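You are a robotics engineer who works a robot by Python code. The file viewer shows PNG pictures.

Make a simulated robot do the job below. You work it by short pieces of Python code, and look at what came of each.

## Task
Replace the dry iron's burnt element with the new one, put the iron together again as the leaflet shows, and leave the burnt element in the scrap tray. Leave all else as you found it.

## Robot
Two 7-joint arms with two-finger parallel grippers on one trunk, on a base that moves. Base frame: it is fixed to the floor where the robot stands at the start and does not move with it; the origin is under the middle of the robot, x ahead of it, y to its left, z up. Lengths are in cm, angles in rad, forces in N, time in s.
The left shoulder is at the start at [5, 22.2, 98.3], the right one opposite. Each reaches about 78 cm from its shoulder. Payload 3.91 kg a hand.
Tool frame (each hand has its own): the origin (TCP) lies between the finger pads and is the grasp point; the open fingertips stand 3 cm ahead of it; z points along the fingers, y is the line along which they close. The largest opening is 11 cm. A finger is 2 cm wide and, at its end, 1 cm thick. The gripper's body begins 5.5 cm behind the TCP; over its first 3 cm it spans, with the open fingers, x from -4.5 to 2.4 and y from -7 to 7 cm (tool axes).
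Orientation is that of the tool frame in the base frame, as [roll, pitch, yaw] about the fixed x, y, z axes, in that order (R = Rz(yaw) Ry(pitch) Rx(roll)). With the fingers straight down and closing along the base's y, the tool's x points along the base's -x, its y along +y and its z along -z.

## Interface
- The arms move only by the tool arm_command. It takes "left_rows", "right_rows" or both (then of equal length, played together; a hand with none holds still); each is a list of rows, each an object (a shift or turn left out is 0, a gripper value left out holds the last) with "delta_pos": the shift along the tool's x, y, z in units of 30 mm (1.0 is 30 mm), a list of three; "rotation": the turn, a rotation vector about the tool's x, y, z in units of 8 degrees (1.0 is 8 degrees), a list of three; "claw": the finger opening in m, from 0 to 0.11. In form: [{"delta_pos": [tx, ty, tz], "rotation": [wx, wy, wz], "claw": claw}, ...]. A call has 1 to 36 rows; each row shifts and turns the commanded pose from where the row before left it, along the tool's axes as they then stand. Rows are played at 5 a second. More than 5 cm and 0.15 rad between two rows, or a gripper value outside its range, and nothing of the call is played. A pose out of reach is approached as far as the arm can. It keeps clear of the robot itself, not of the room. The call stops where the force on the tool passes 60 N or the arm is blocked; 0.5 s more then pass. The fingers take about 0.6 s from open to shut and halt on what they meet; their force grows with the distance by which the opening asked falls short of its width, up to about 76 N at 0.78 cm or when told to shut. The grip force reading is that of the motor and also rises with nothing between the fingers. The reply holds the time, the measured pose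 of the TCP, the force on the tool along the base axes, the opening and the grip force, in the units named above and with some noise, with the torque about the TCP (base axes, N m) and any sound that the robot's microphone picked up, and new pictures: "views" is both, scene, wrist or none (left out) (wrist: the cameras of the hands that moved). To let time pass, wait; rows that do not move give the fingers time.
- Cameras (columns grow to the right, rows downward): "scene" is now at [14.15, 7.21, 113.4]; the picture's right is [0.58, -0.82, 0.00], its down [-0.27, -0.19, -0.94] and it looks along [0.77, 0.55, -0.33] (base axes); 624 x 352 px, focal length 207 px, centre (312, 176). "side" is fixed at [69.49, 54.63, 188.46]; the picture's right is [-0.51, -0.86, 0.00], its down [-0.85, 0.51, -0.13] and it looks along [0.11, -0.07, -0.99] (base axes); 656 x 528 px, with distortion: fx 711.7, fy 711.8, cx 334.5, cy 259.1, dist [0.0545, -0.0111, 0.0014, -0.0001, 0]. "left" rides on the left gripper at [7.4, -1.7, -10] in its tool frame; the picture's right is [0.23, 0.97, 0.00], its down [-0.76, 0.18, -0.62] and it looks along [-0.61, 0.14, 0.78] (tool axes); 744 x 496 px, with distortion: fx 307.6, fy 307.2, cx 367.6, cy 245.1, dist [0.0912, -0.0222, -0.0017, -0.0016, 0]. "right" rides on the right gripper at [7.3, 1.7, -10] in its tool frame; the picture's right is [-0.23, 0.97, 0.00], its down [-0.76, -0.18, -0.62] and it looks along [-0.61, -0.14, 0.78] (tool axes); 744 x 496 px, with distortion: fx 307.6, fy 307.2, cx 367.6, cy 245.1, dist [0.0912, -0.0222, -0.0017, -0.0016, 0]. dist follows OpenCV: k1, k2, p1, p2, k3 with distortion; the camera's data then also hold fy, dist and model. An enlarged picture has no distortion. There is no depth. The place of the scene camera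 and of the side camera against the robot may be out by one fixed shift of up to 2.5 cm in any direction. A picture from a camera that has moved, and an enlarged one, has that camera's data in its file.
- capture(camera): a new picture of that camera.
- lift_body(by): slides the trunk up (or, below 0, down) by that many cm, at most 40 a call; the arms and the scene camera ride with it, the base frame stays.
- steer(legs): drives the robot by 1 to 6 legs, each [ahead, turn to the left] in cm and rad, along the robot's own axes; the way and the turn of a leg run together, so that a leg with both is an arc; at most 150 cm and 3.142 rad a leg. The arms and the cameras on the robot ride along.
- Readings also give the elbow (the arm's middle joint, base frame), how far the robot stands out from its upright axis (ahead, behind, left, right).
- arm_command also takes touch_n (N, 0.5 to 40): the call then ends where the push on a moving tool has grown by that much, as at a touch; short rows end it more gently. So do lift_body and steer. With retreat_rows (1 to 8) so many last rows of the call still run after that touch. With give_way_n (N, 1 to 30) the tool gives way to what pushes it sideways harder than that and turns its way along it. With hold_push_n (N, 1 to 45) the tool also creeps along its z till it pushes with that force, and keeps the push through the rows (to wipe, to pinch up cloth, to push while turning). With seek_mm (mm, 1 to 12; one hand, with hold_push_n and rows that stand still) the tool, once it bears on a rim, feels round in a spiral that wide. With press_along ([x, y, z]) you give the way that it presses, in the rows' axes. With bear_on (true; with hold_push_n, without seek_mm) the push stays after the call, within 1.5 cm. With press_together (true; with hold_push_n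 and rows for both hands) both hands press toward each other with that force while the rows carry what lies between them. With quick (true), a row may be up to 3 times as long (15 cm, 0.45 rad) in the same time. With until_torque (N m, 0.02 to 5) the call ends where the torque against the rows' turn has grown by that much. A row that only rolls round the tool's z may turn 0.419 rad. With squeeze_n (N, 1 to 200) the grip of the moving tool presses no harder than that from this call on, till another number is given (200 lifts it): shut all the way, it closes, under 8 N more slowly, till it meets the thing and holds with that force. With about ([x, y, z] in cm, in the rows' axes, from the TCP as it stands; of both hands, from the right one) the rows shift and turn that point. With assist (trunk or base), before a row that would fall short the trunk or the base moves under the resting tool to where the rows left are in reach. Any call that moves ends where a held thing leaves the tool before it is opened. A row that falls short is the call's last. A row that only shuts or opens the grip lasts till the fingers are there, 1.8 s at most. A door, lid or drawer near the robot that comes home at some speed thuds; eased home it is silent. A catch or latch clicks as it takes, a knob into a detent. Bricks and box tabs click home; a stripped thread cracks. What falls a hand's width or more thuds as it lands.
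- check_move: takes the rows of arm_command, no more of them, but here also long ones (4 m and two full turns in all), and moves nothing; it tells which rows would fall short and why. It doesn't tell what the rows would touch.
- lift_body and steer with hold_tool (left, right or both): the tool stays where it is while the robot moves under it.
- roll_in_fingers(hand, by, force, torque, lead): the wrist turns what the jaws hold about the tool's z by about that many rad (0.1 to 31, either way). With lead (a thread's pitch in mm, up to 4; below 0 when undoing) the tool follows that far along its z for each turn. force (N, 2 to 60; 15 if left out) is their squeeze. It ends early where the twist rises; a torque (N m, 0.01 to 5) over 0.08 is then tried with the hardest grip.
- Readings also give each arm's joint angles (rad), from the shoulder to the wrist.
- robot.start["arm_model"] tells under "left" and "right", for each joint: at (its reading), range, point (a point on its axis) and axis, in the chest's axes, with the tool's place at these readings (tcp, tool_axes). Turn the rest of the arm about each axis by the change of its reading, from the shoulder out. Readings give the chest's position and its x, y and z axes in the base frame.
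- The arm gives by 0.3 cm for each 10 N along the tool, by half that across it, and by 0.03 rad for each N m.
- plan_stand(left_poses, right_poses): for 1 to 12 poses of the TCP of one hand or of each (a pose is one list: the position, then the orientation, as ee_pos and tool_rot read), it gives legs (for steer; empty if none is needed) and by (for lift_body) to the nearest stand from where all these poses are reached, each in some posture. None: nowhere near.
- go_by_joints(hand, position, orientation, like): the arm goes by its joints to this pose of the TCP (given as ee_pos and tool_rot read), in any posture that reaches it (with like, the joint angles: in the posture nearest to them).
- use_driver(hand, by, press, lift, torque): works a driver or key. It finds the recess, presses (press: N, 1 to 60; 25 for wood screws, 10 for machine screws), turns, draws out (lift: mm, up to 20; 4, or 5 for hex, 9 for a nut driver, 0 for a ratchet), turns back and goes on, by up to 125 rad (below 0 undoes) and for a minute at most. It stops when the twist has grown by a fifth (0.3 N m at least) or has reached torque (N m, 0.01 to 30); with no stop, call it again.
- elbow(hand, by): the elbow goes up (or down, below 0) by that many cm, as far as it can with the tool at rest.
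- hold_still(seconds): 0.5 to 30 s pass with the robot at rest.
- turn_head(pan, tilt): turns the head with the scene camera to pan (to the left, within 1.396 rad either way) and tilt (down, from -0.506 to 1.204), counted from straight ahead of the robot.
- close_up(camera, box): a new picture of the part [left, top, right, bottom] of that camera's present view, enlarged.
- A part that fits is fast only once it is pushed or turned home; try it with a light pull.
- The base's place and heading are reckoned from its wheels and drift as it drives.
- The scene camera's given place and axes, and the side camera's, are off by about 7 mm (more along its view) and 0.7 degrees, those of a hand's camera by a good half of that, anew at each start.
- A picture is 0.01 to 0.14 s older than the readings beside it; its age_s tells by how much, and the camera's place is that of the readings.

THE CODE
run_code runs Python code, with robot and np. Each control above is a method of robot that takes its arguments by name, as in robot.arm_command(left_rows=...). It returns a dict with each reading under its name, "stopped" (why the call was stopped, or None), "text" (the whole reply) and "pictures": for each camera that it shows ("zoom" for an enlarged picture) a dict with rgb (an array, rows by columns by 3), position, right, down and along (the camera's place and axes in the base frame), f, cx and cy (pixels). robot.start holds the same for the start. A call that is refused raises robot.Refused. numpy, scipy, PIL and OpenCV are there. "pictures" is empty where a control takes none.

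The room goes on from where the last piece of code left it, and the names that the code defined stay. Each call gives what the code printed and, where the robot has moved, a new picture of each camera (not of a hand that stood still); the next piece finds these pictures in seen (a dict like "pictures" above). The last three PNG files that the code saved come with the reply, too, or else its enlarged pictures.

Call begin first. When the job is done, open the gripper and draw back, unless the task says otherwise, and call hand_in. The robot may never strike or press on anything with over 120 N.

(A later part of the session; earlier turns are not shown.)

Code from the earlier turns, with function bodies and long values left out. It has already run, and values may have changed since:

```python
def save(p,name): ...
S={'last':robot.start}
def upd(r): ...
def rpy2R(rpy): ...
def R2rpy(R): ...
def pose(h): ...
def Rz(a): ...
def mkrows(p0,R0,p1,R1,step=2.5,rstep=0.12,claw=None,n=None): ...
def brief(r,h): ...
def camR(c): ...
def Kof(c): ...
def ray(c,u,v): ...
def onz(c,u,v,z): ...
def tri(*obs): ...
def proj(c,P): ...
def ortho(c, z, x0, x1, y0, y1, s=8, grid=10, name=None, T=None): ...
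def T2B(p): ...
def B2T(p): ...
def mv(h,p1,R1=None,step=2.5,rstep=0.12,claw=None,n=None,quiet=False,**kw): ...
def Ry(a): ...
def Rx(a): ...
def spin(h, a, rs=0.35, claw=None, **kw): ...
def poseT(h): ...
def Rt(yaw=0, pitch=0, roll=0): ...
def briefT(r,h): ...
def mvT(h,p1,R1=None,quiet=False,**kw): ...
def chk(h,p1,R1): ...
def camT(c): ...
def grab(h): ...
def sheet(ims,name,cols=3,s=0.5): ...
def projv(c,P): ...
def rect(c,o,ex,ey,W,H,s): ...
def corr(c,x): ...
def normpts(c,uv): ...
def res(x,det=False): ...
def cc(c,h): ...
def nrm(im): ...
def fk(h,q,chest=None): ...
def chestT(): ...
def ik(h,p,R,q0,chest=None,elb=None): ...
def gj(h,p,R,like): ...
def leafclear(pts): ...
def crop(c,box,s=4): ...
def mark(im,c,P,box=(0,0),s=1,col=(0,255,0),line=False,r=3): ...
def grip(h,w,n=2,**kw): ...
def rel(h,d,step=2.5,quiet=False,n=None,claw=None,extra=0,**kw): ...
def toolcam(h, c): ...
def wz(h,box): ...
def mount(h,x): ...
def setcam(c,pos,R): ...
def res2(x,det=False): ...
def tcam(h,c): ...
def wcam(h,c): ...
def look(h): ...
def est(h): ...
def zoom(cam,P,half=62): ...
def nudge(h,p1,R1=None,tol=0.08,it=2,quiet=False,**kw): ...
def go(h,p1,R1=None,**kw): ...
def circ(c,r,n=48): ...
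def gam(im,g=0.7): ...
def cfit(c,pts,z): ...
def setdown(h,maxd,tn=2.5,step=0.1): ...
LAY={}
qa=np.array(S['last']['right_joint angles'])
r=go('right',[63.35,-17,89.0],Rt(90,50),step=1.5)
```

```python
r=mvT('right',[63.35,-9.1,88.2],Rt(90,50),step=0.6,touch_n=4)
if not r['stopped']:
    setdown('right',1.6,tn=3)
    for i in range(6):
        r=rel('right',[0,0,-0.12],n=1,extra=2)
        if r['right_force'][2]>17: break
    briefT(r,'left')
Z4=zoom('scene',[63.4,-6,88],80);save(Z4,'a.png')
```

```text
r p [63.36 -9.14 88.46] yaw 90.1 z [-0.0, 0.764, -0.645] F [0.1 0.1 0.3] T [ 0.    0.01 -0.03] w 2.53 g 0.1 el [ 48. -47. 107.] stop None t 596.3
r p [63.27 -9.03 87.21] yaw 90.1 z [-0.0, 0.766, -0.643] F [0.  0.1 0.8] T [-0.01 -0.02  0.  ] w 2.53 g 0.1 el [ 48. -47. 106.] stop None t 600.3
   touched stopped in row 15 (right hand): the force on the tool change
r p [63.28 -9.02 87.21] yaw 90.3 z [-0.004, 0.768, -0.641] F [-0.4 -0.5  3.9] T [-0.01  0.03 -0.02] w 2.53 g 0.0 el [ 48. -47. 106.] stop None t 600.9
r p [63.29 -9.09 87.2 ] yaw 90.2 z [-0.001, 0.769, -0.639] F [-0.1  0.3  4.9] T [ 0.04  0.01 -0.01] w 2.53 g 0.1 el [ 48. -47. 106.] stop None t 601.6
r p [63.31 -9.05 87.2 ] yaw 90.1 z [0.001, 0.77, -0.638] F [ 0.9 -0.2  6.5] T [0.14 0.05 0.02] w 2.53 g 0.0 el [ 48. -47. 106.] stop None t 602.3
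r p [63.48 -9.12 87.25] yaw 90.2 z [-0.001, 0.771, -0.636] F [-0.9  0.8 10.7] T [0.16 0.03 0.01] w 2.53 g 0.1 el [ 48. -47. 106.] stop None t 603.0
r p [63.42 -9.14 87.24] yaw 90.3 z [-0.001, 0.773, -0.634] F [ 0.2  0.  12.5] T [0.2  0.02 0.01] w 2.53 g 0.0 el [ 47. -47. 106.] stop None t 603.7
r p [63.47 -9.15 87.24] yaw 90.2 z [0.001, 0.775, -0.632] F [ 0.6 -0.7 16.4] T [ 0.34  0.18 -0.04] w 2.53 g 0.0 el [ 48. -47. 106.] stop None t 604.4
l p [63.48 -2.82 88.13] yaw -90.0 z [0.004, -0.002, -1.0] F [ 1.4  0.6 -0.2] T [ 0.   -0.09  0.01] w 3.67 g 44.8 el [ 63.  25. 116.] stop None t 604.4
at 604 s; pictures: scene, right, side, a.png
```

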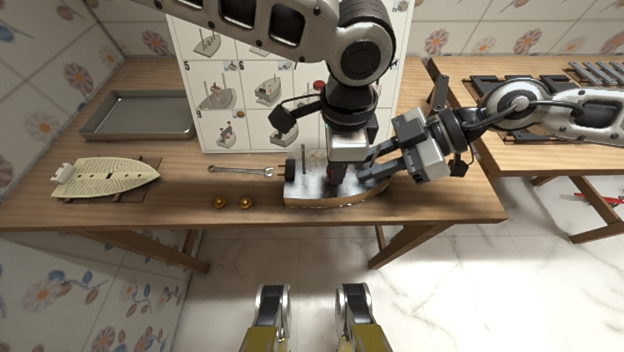

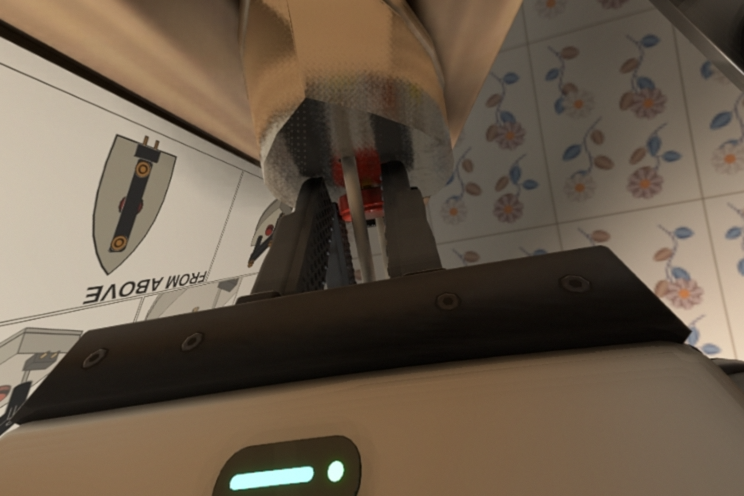

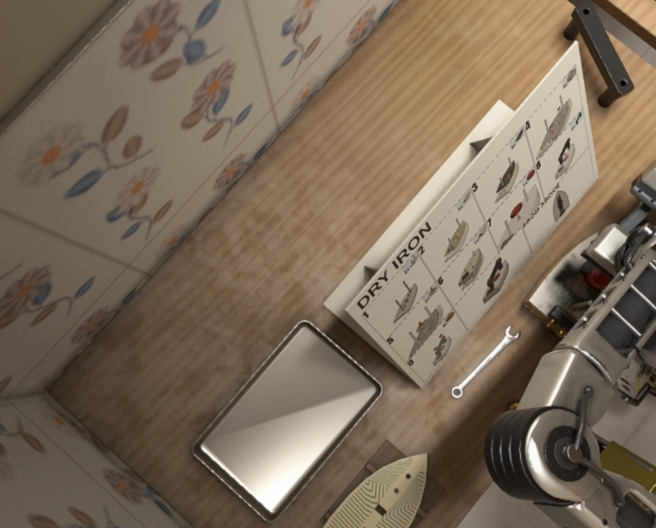

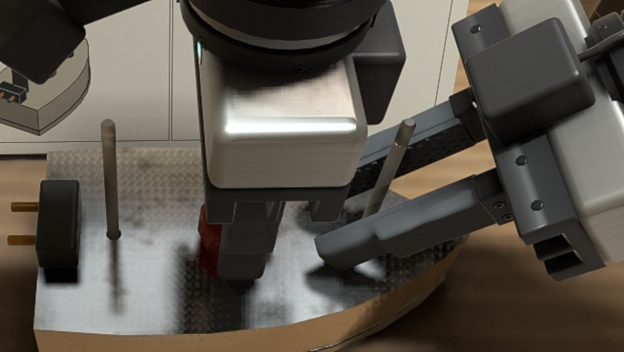

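```python
r=rel('right',[0,0,-0.25],n=2,extra=2)
for i in range(16):
    r=rel('left',[0,0,0.15],n=1,extra=2);print('      right F',r['right_force'])
    if r['left_force'][2]<-22 or poseT('left')[0][2]>89.9: break
Z4=zoom('scene',[63.4,-4,86],80);save(Z4,'a.png')
Z2=zoom('right',[63.4,-2.8,86],70);save(Z2,'b.png')
```

```text
r p [63.49 -9.11 87.23] yaw 90.0 z [0.004, 0.778, -0.629] F [-0.3 -0.6 21.9] T [0.36 0.23 0.01] w 2.53 g 0.0 el [ 48. -47. 106.] stop None t 605.3
l p [63.34 -2.69 88.38] yaw -90.0 z [0.002, -0.002, -1.0] F [-0.   0.9  0.1] T [-0.   -0.03  0.  ] w 3.67 g 45.3 el [ 63.  25. 116.] stop None t 606.0
      right F [1.2, 0.2, 21.9]
l p [63.35 -2.77 88.39] yaw -90.0 z [0.002, -0.002, -1.0] F [ 0.8 -0.3 -0.4] T [ 0.01 -0.06  0.  ] w 3.67 g 45.0 el [ 63.  25. 117.] stop None t 606.7
      right F [0.4, -0.2, 19.9]
l p [63.37 -2.76 88.43] yaw -90.0 z [0.002, -0.002, -1.0] F [-0.7  1.  -2. ] T [-0.04 -0.05  0.  ] w 3.67 g 44.4 el [ 63.  25. 117.] stop None t 607.4
      right F [0.6, 0.6, 21.8]
l p [63.35 -2.79 88.75] yaw -90.0 z [0.002, -0.002, -1.0] F [ 0.4 -0.6  0.1] T [-0.01 -0.02 -0.01] w 3.67 g 45.2 el [ 64.  25. 117.] stop None t 608.2
   >> heard: pop
      right F [-0.5, 0.5, 20.3]
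l p [63.13 -2.71 88.94] yaw -90.0 z [0.002, -0.002, -1.0] F [-0.3  0.5 -0.4] T [ 0.01 -0.03  0.01] w 3.67 g 44.9 el [ 63.  25. 117.] stop None t 608.9
      right F [0.1, 0.0, 21.4]
l p [63.4  -2.79 89.11] yaw -90.0 z [0.002, -0.002, -1.0] F [-0.3  0.2  0.6] T [-0.01 -0.03  0.03] w 3.67 g 45.4 el [ 64.  25. 117.] stop None t 609.6
      right F [-0.7, -0.3, 20.5]
l p [63.41 -2.72 89.26] yaw -90.0 z [0.002, -0.002, -1.0] F [-0.3  0.4 -0.6] T [ 0.04 -0.    0.01] w 3.67 g 44.8 el [ 64.  25. 117.] stop None t 610.3
      right F [0.7, -0.5, 20.9]
l p [63.23 -2.84 89.49] yaw -90.1 z [-0.001, -0.002, -1.0] F [ 0.1 -0.6  0. ] T [-0.02 -0.02 -0.03] w 3.67 g 44.8 el [ 64.  25. 117.] stop None t 611.3
      right F [0.8, 0.7, 21.1]
l p [63.35 -2.7  89.45] yaw -90.1 z [-0.001, 0.0, -1.0] F [-0.9 -0.3 -0.6] T [-0.03  0.01 -0.04] w 3.67 g 45.0 el [ 63.  25. 117.] stop None t 613.0
      right F [0.0, 0.3, 21.5]
l p [63.47 -2.68 89.45] yaw -90.1 z [-0.001, 0.0, -1.0] F [0.2 0.  0. ] T [-0.05  0.03  0.03] w 3.67 g 45.2 el [ 63.  25. 117.] stop None t 613.7
      right F [-0.7, -0.1, 19.0]
l p [63.4  -2.65 89.79] yaw -90.1 z [-0.001, 0.0, -1.0] F [ 0.1 -1.3 -0.1] T [0.02 0.02 0.04] w 3.67 g 45.0 el [ 64.  25. 117.] stop None t 614.4
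      right F [-0.8, 0.2, 20.3]
l p [63.35 -2.61 89.95] yaw -90.1 z [-0.001, 0.0, -1.0] F [-0.5 -0.2 -0.5] T [-0.02  0.02 -0.01] w 3.67 g 45.1 el [ 63.  25. 117.] stop None t 615.1
      right F [-0.2, 0.8, 20.6]
at 615 s; pictures: scene, left, side, a.png, b.png
```

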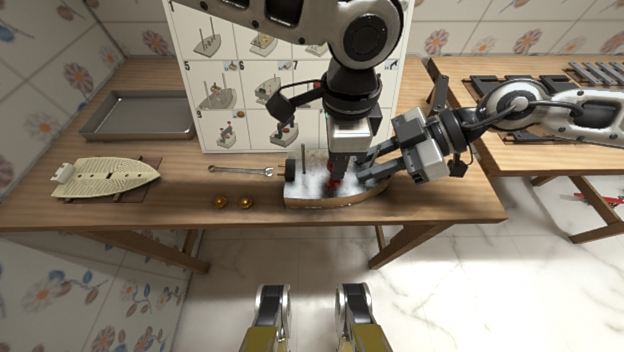

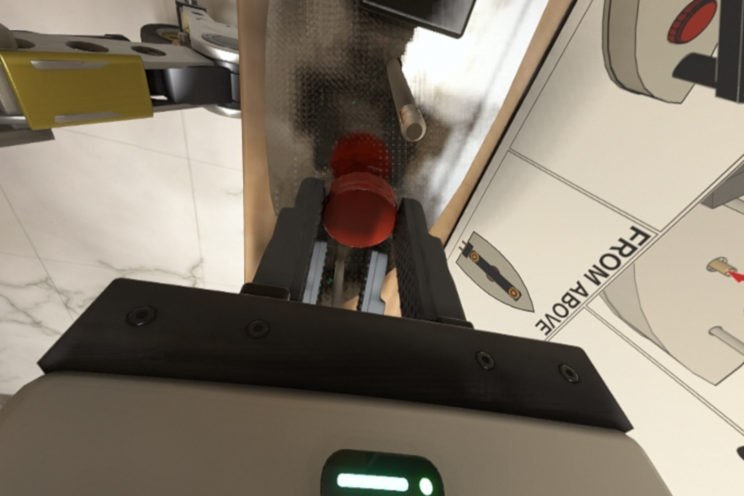

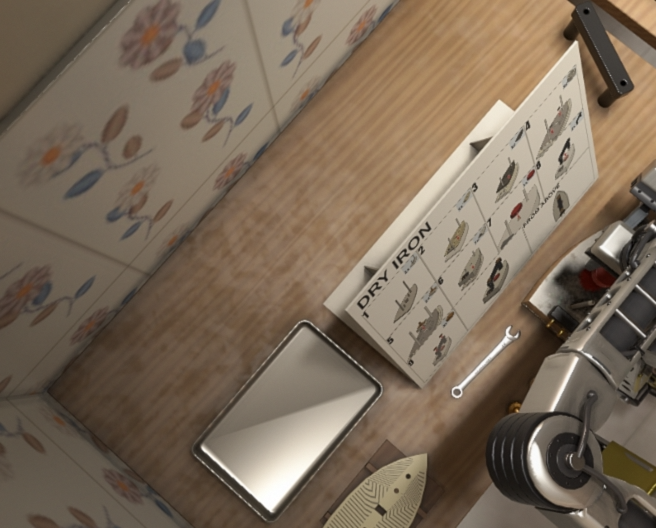

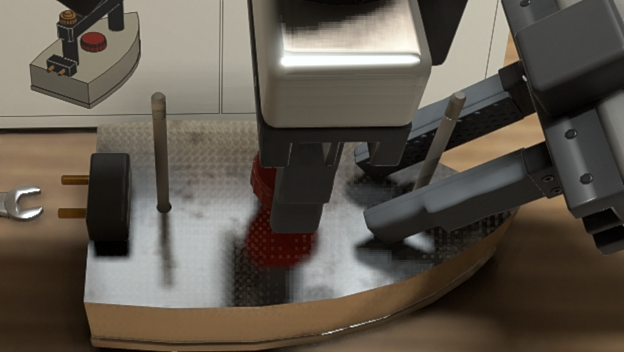

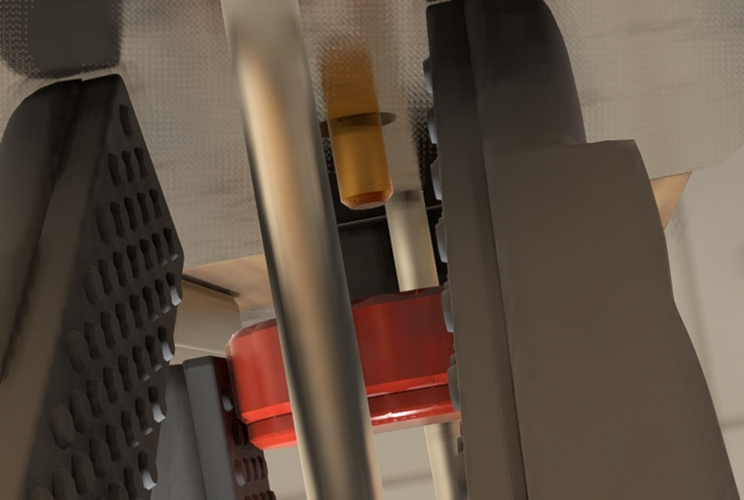

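```python
r=rel('right',[0,0,2.0],step=0.5)
r=mvT('right',[63.35,-19,90],Rt(90,50),step=1.2)
r=mvT('right',[60,-27,100],Rt(90,0))
r=rel('left',[0,0,8],step=1.5)
r=mvT('left',[59.5,25.5,97],Rt(-90))
r=go('left',[59.5,25.5,84.2],Rt(-90))
if setdown('left',1.6):
    LAY['knob']=est('left');print(LAY['knob'][0])
    r=grip('left',0.05,n=3)
    r=rel('left',[0,0,14],step=2)
```

```text
r p [63.37 -9.05 88.3 ] yaw 90.3 z [-0.003, 0.766, -0.643] F [ 0.5  0.8 -0.4] T [0.   0.   0.03] w 2.53 g 0.1 el [ 48. -47. 107.] stop None t 616.3
r p [ 63.29 -19.17  89.95] yaw 90.2 z [-0.002, 0.766, -0.643] F [-0.1 -0.6 -0.4] T [ 0.    0.01 -0.01] w 2.53 g 0.0 el [ 40. -50. 109.] stop None t 618.5
r p [ 59.92 -26.85 100.06] yaw 89.6 z [0.005, -0.005, -1.0] F [ 1.2 -0.9  0. ] T [ 0.02  0.03 -0.02] w 2.53 g 0.1 el [ 43. -49. 112.] stop None t 620.6
l p [63.3  -2.84 97.84] yaw -90.1 z [-0.002, 0.0, -1.0] F [ 0.7 -0.2 -0.3] T [0.01 0.02 0.02] w 3.67 g 45.0 el [ 62.  26. 121.] stop None t 622.2
l p [59.69 25.53 96.82] yaw -90.1 z [-0.001, -0.002, -1.0] F [-0.3  1.  -0.1] T [ 0.04 -0.03  0.  ] w 3.67 g 45.2 el [ 46.  51. 115.] stop None t 625.1
l p [59.48 25.55 84.27] yaw -89.9 z [0.007, 0.006, -1.0] F [-0.1 -0.4 -1.4] T [ 0.03 -0.01 -0.03] w 3.67 g 45.2 el [ 47.  51. 111.] stop None t 628.3
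   est [59.54 25.47 84.22]
l p [59.56 25.66 83.14] yaw -89.7 z [0.006, 0.004, -1.0] F [-0.2  0.6  1.1] T [-0.01  0.    0.02] w 3.67 g 44.7 el [ 48.  51. 111.] stop None t 631.7
   touched stopped in row 12 (left hand): the force on the tool changed
[59.67 25.56 83.19]
l p [59.51 25.65 83.15] yaw -89.7 z [0.006, 0.004, -1.0] F [0.2 0.8 0.5] T [-0.01  0.06 -0.01] w 5.11 g 0.2 el [ 48.  51. 111.] stop None t 632.4
l p [59.38 25.62 97.07] yaw -89.7 z [0.006, 0.004, -1.0] F [-0.1  0.  -0.5] T [ 0.02 -0.02  0.01] w 5.11 g 0.1 el [ 46.  51. 115.] stop None t 634.9
at 635 s; pictures: scene, right, left, side
```

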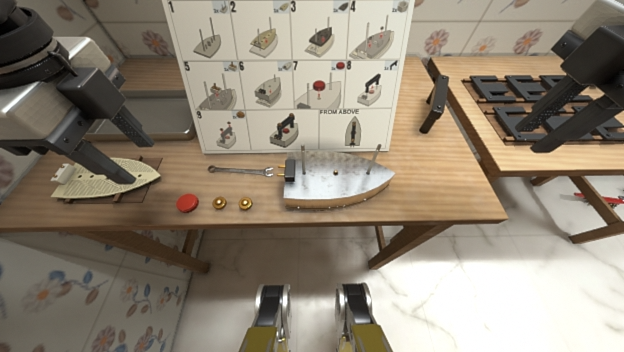

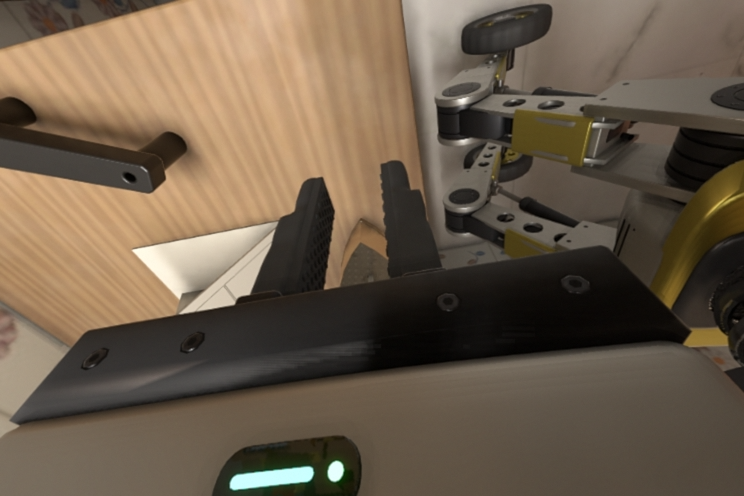

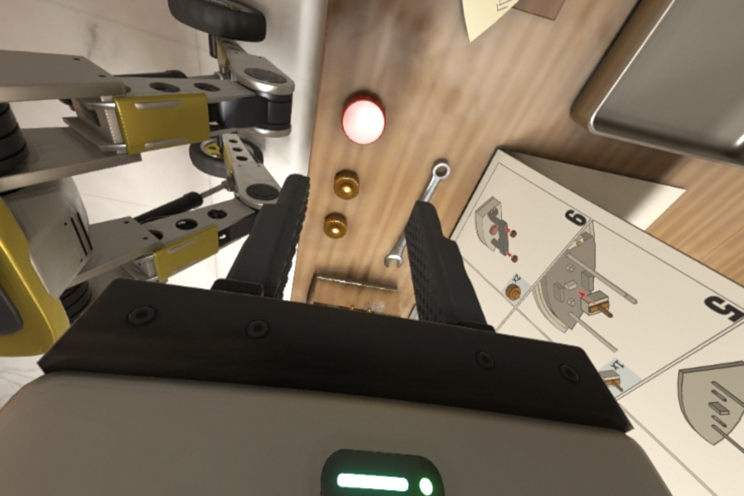

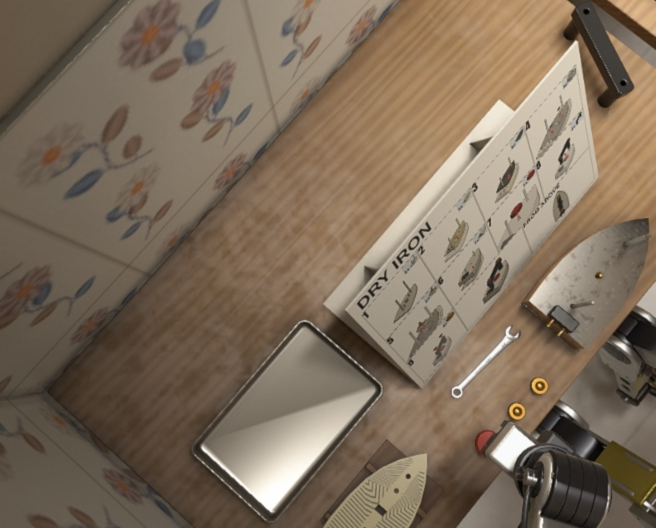

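```python
r=mvT('left',[54,34,102],Rt(0))
r=spin('right',-np.radians(180),claw=0.11);briefT(r,'right')
r=go('right',[63.35,-1.5,98],Rt(-90))
C1=look('right')
r=go('right',[65,-3,99],Rt(0))
C2=look('right')
a=ortho(C1,84.63,56,71,-17,10,s=36,grid=1);b=ortho(C2,84.63,56,71,-17,10,s=36,grid=1)
sheet([a,b],'a.png',cols=1,s=1)
```

```text
l p [ 54.23  34.   102.03] yaw 0.2 z [-0.005, -0.002, -1.0] F [0.9 0.7 0.7] T [ 0.03 -0.02  0.  ] w 5.11 g 0.1 el [ 35.  53. 111.] stop None t 638.1
r p [ 60.13 -26.9   99.94] yaw -90.3 z [-0.002, -0.002, -1.0] F [ 0.4 -0.3  0.1] T [ 0.02 -0.01 -0.02] w 10.97 g 0.1 el [ 44. -49. 111.] stop None t 640.8
r p [63.5  -1.44 98.02] yaw -89.8 z [-0.002, -0.0, -1.0] F [ 0.1  0.9 -0.4] T [-0.03  0.01  0.  ] w 10.97 g 0.0 el [ 63. -30. 112.] stop None t 644.5
   est [63.46 -1.49 97.98]
r p [64.95 -3.03 98.99] yaw -0.2 z [0.007, 0.007, -1.0] F [0.8 0.8 0.5] T [-0.01 -0.02  0.02] w 10.97 g 0.1 el [ 62. -32. 114.] stop None t 648.8
   est [64.96 -2.97 99.02]
at 649 s; pictures: scene, right, left, side, a.png
```

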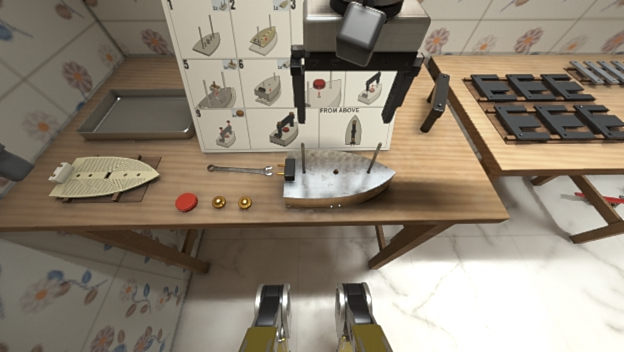

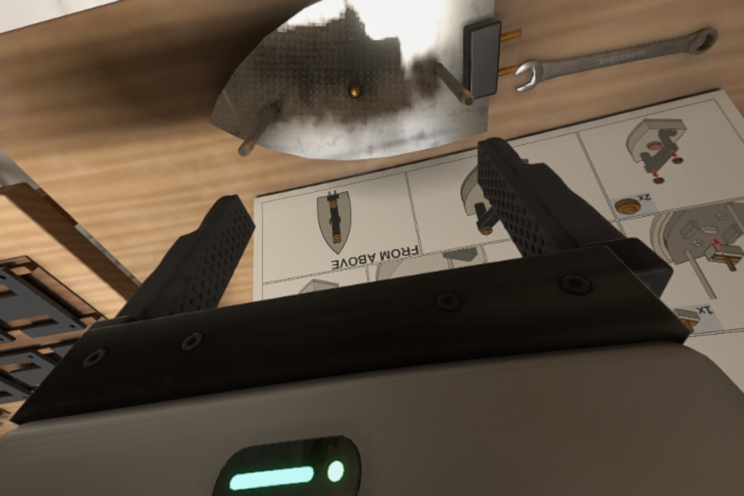

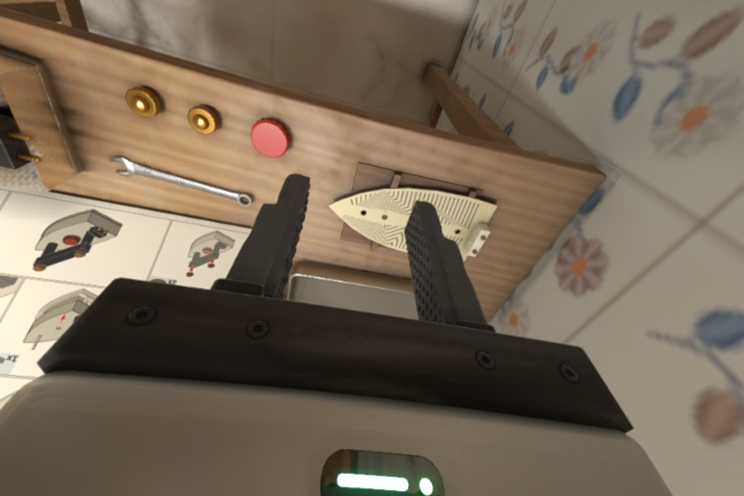

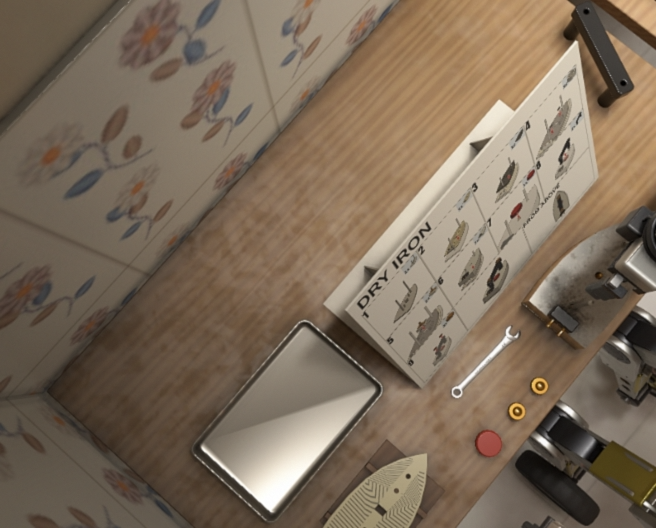

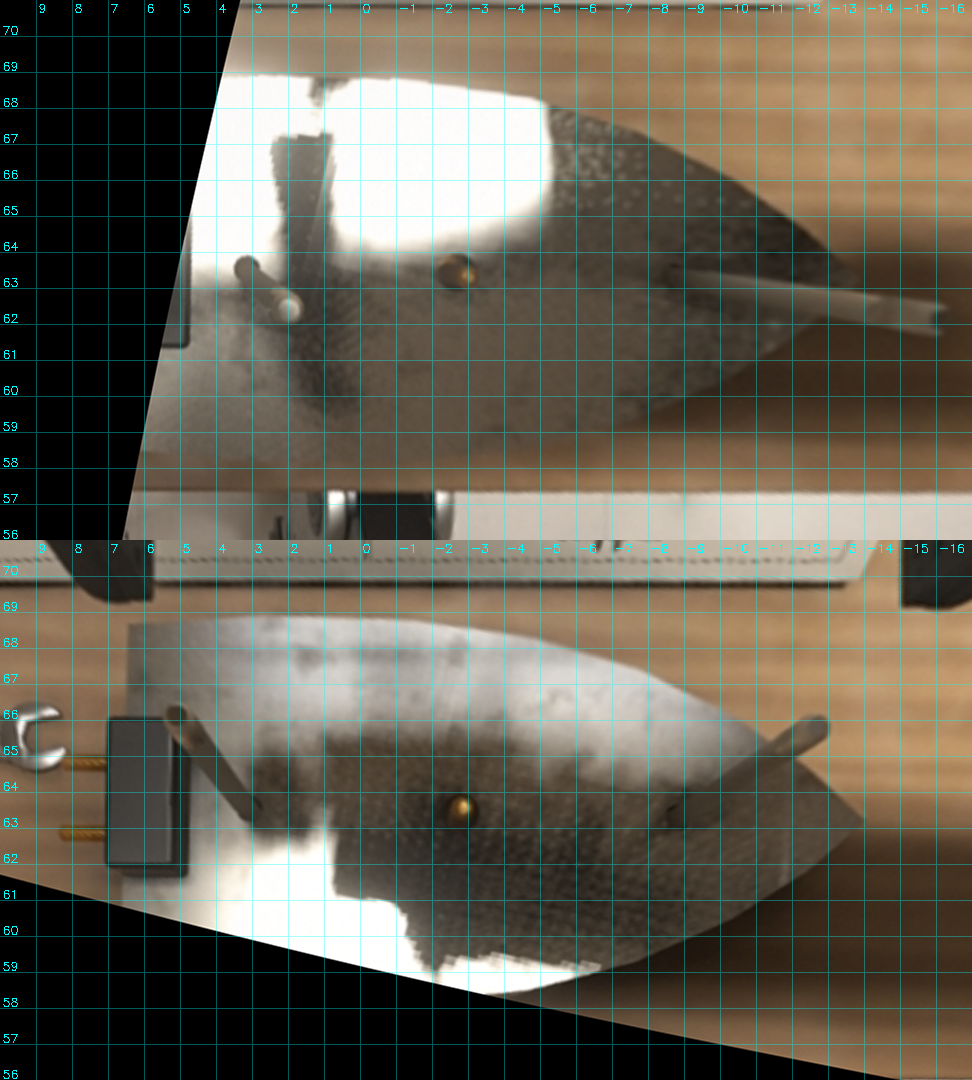

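```python
r=go('right',[63.5,5.6,97],Rt(-90.5),claw=0.058)
r=go('right',[63.5,5.6,89.0],Rt(-90.5),step=1.0,touch_n=4)
Z1=zoom('right',[63.5,5.6,86],90);save(Z1,'a.png')
Z4=zoom('scene',[63.5,5,87],60);save(Z4,'b.png')
```

```text
r p [63.6   5.72 97.05] yaw -90.4 z [0.002, 0.001, -1.0] F [-0.3  0.  -0.4] T [-0.   -0.03 -0.01] w 5.81 g 0.0 el [ 64. -23. 115.] stop None t 653.2
   est [63.5   5.67 97.05]
r p [63.56  5.58 88.9 ] yaw -90.4 z [0.002, 0.004, -1.0] F [0.1 0.1 0.8] T [ 0.01 -0.01  0.03] w 5.81 g 0.1 el [ 64. -23. 110.] stop None t 657.8
   est [63.47  5.59 88.88]
at 658 s; pictures: scene, right, side, a.png, b.png
```

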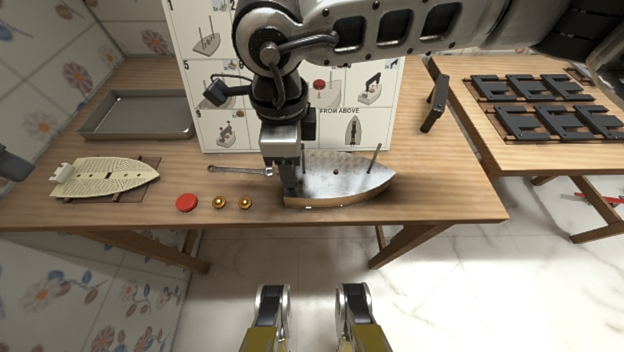

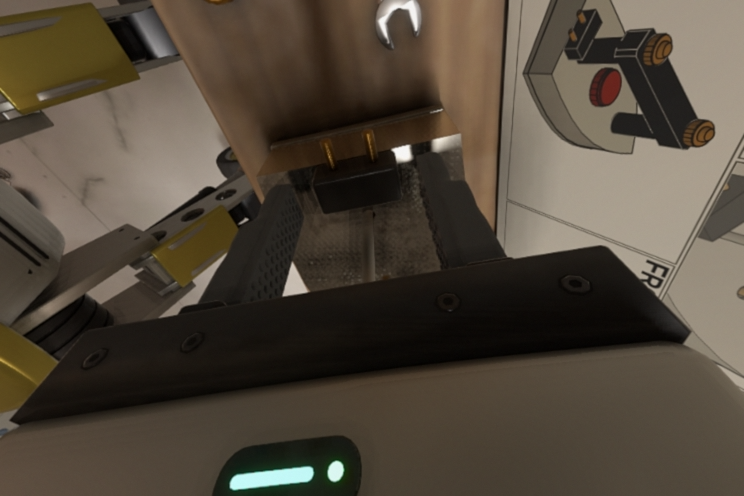

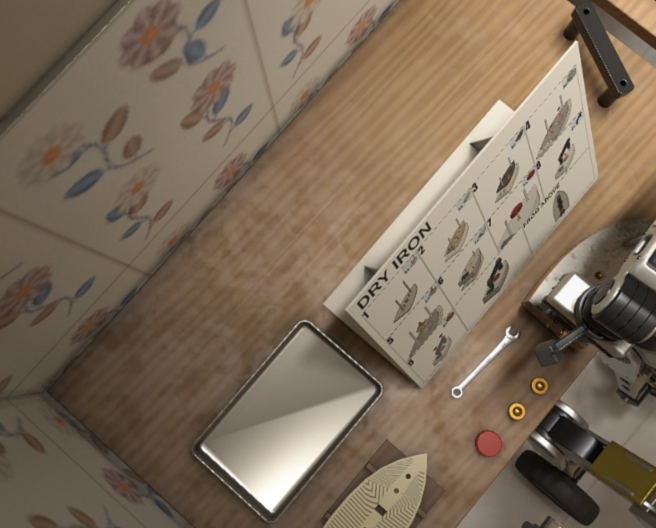

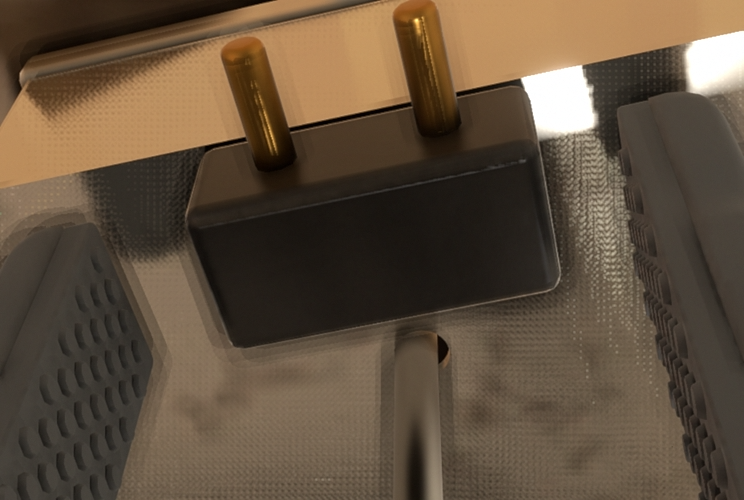

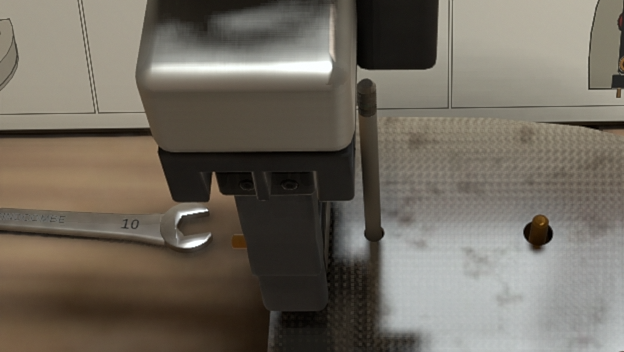

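```python
for z in [86.3,86.6]: print([onz(Z1,*uv,z)[:2] for uv in [(190,215),(540,145),(560,287),(237,347)]])
print([onz(Z1,*uv,84.63)[:2] for uv in [(205,149),(525,84)]],Z1['tool'][0])
c=np.mean([onz(Z1,*uv,86.5) for uv in [(190,215),(540,145),(560,287),(237,347)]],0)
r=rel('right',[c[0]-Z1['tool'][0][0],c[1]-Z1['tool'][0][1],87.85-Z1['tool'][0][2]],step=0.3,touch_n=4)
r=grip('right',0.046);r=grip('right',0.0,n=1,squeeze_n=15);r=grip('right',0.0,n=2,squeeze_n=200)
CPICK=est('right');print(CPICK[0]);CIMG=wz('right',[270,120,450,240]);save(CIMG,'a.png')
for i in range(4):
    r=rel('right',[0,0,0.5],step=0.25,extra=1,touch_n=10)
    if r['stopped']: break
Z4=zoom('scene',[63.4,-3,85],80);save(Z4,'b.png')
```

```text
[array([61.74,  6.6 ]), array([65.58,  6.5 ]), array([65.5 ,  4.77]), array([61.7 ,  4.86])]
[array([61.83,  6.74]), array([65.57,  6.64]), array([65.5 ,  4.95]), array([61.79,  5.04])]
[array([61.71,  6.61]), array([65.54,  6.5 ])] [63.47  5.59 88.88]
r p [63.62  5.81 87.96] yaw -90.4 z [0.002, 0.004, -1.0] F [ 0.9  0.7 -0.4] T [ 0.06 -0.01 -0.02] w 5.81 g 0.0 el [ 64. -23. 110.] stop None t 659.1
r p [63.61  5.8  87.95] yaw -90.4 z [0.002, 0.004, -1.0] F [0.1 0.2 0. ] T [-0.01  0.01 -0.01] w 4.78 g 0.0 el [ 64. -23. 110.] stop None t 659.9
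r p [63.67  5.78 88.01] yaw -90.6 z [0.003, -0.004, -1.0] F [-2.7  0.2 -0.2] T [ 0.09 -0.06 -0.08] w 3.97 g 15.9 el [ 64. -23. 110.] stop None t 661.4
r p [63.67  5.78 88.01] yaw -90.6 z [0.003, -0.004, -1.0] F [-2.4 -0.6  0.1] T [-0.02 -0.05 -0.04] w 3.91 g 72.3 el [ 64. -23. 110.] stop None t 661.9
[63.6   5.79 87.98]
r p [63.56  5.73 88.25] yaw -90.6 z [-0.004, 0.004, -1.0] F [-2.1 -0.  -3.9] T [ 0.23  0.1  -0.06] w 3.91 g 72.2 el [ 64. -23. 110.] stop None t 662.7
r p [63.56  5.66 88.66] yaw -90.6 z [-0.004, 0.002, -1.0] F [-2.2  0.9 -3.3] T [ 0.27  0.08 -0.04] w 3.91 g 72.1 el [ 64. -23. 110.] stop None t 663.5
r p [63.59  5.78 89.37] yaw -90.6 z [-0.004, 0.002, -1.0] F [-2.1  1.  -3.7] T [ 0.26  0.08 -0.04] w 3.91 g 71.9 el [ 64. -23. 111.] stop None t 664.3
r p [63.68  5.75 89.7 ] yaw -90.7 z [0.001, 0.005, -1.0] F [-1.5 -0.3 -3.7] T [ 0.22  0.03 -0.05] w 3.91 g 72.3 el [ 64. -23. 111.] stop None t 665.1
at 665 s; pictures: scene, right, side, a.png, b.png
```

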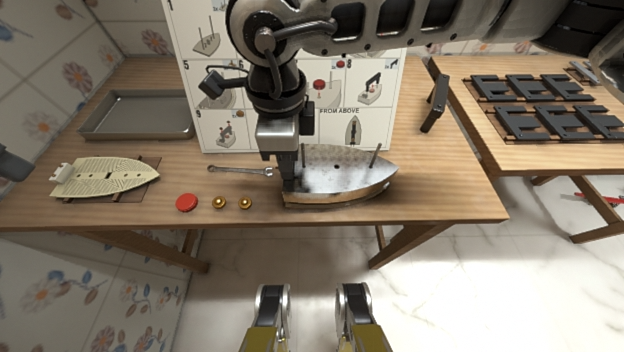

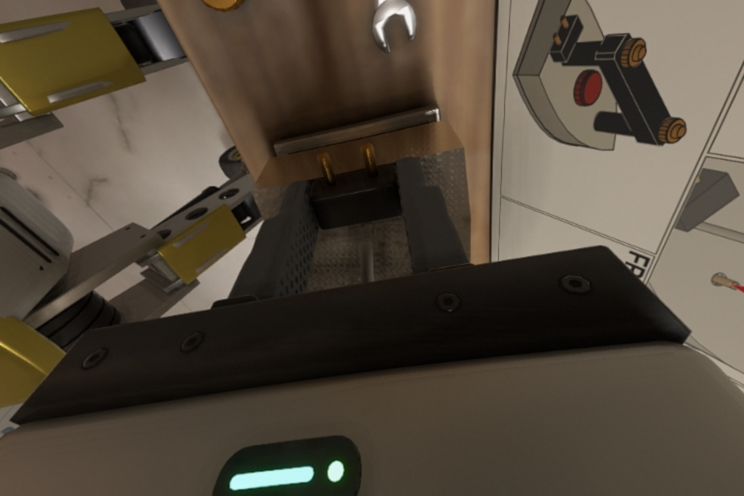

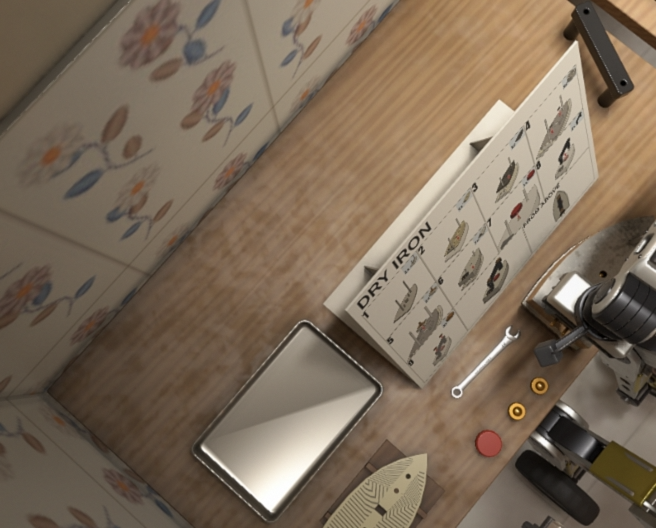

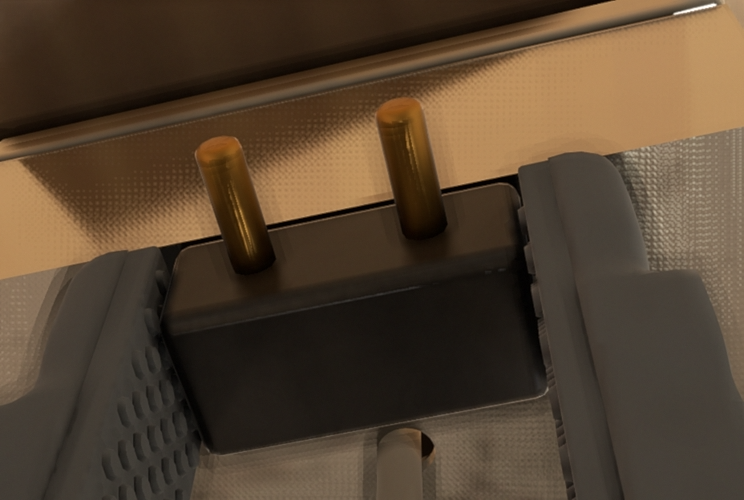

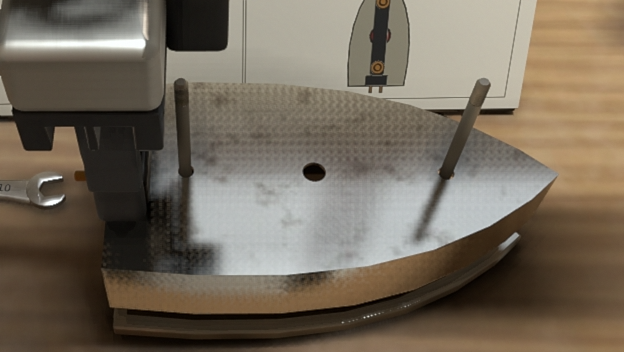

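```python
r=rel('right',[-0.05,0,5.9],step=0.4,touch_n=8)
CREF=(est('right'),wz('right',[270,120,450,240]));save(CREF[1],'a.png')
if not r['stopped']:
    r=rel('right',[0,0,6],step=0.6,touch_n=8)
    if not r['stopped']:
        r=mvT('right',[62.3,-18.2,101.5],Rt(-90.6),step=1.5)
        r=go('right',[62.3,-18.2,88.3],Rt(-90.6),step=1.2)
Z4=zoom('scene',[63.4,-3,83],70);save(Z4,'b.png')
```

```text
r p [63.77  5.73 95.65] yaw -90.7 z [0.001, 0.005, -1.0] F [-0.5  0.3 -3.1] T [ 0.22  0.05 -0.05] w 3.91 g 72.1 el [ 64. -23. 114.] stop None t 668.4
r p [ 63.83   5.75 101.73] yaw -90.6 z [0.003, 0.002, -1.0] F [ 0.2 -0.5 -2.4] T [0.21 0.02 0.02] w 3.91 g 71.9 el [ 63. -23. 117.] stop None t 671.3
r p [ 62.21 -18.28 101.68] yaw -90.4 z [-0.007, -0.001, -1.0] F [ 0.2  0.3 -3.6] T [ 0.21 -0.04  0.  ] w 3.91 g 72.2 el [ 52. -45. 114.] stop None t 675.2
r p [ 62.44 -18.25  88.39] yaw -90.4 z [-0.009, 0.003, -1.0] F [ 0.6 -0.7 -3.2] T [ 0.2   0.02 -0.04] w 3.91 g 71.8 el [ 51. -45. 109.] stop None t 679.0
   est [ 62.45 -18.19  88.48]
at 679 s; pictures: scene, right, side, a.png, b.png
```

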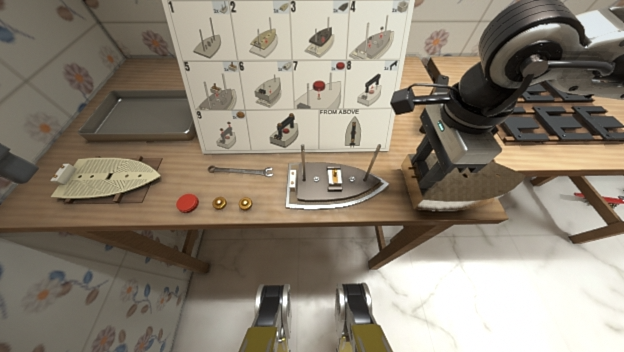

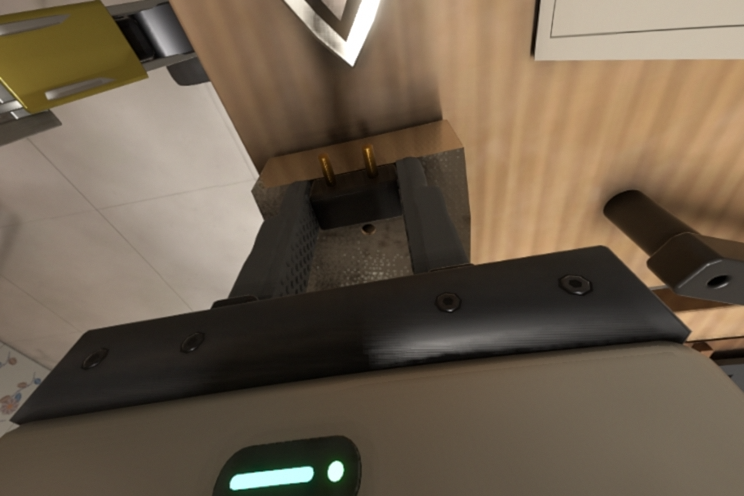

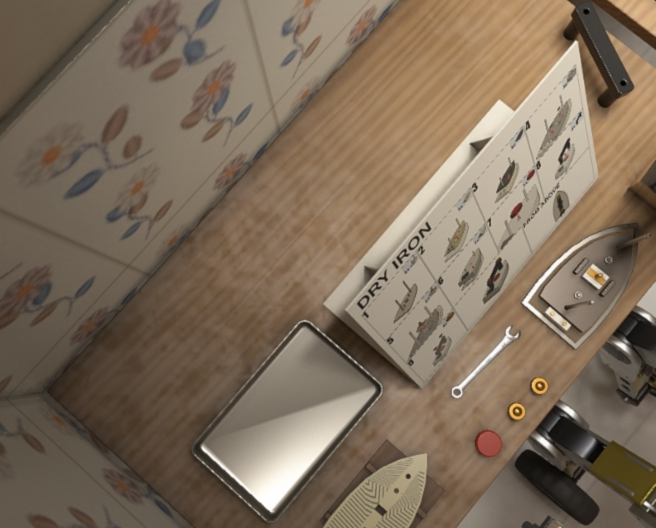

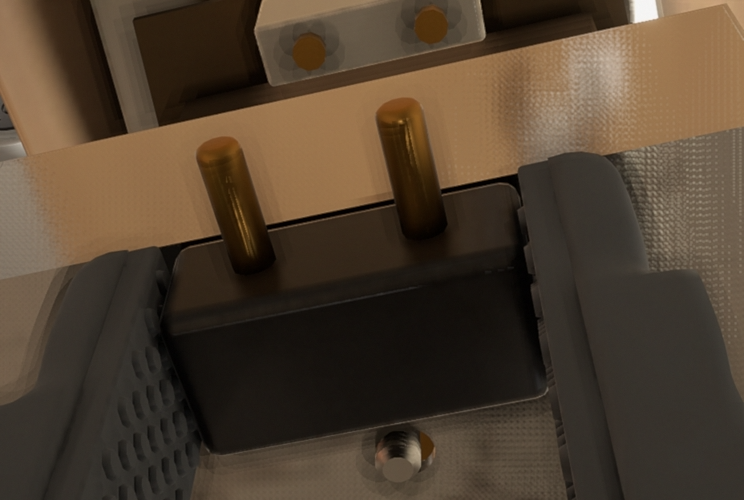

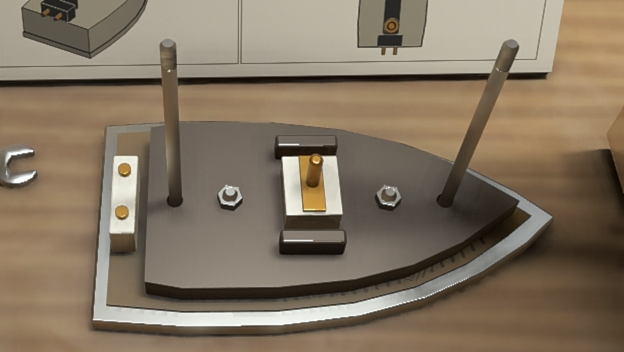

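```python
if setdown('right',2.2,tn=4.5):
    LAY['cover']=est('right');print(LAY['cover'][0])
    r=grip('right',0.056,n=3)
    r=rel('right',[0,0,12],step=2)
    r=go('right',[63.5,-2.8,97],Rt(0),claw=0.08)
    D1=zoom('right',[63.4,-2.8,82.5],100);save(D1,'a.png')
    r=go('right',[63.5,-2.8,97],Rt(-90))
    D2=zoom('right',[63.4,-2.8,82.5],100);save(D2,'b.png')
    r=go('right',[63.5,-2.8,97],Rt(-180))
    D3=zoom('right',[63.4,-2.8,82.5],100);save(D3,'c.png')
```

```text
r p [ 62.44 -18.42  87.15] yaw -90.5 z [-0.004, 0.0, -1.0] F [ 0.3 -0.2 -1.9] T [ 0.05 -0.08 -0.05] w 3.91 g 71.7 el [ 51. -45. 108.] stop None t 682.9
   touched stopped in row 14 (right hand): the force on the tool change
[ 62.38 -18.34  87.16]
r p [ 62.44 -18.42  87.15] yaw -90.5 z [-0.004, 0.0, -1.0] F [ 0.1 -0.1 -0.1] T [-0.01  0.03  0.01] w 5.61 g 0.1 el [ 51. -45. 108.] stop None t 683.9
r p [ 62.41 -18.48  99.26] yaw -90.5 z [-0.003, 0.0, -1.0] F [ 0.4 -1.1 -0.1] T [0.   0.   0.01] w 5.61 g 0.0 el [ 52. -45. 113.] stop None t 685.6
r p [63.41 -2.86 96.85] yaw -0.1 z [0.001, -0.002, -1.0] F [0.5 0.3 0.6] T [-0.   -0.01 -0.02] w 8.04 g 0.1 el [ 62. -31. 112.] stop None t 690.2
   est [63.39 -2.86 96.91]
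r p [63.64 -2.86 97.1 ] yaw -89.8 z [0.009, -0.001, -1.0] F [-0.8 -0.1 -0.1] T [ 0.    0.03 -0.04] w 8.04 g 0.0 el [ 62. -31. 113.] stop None t 694.6
   est [63.62 -2.8  97.02]
r p [63.44 -2.93 97.05] yaw -179.8 z [-0.002, -0.004, -1.0] F [-0.2  0.6  0.1] T [-0.01  0.03  0.  ] w 8.04 g 0.1 el [ 61. -32. 114.] stop None t 698.7
   est [63.34 -2.85 97.01]
at 699 s; pictures: scene, right, side, a.png, b.png, c.png
```

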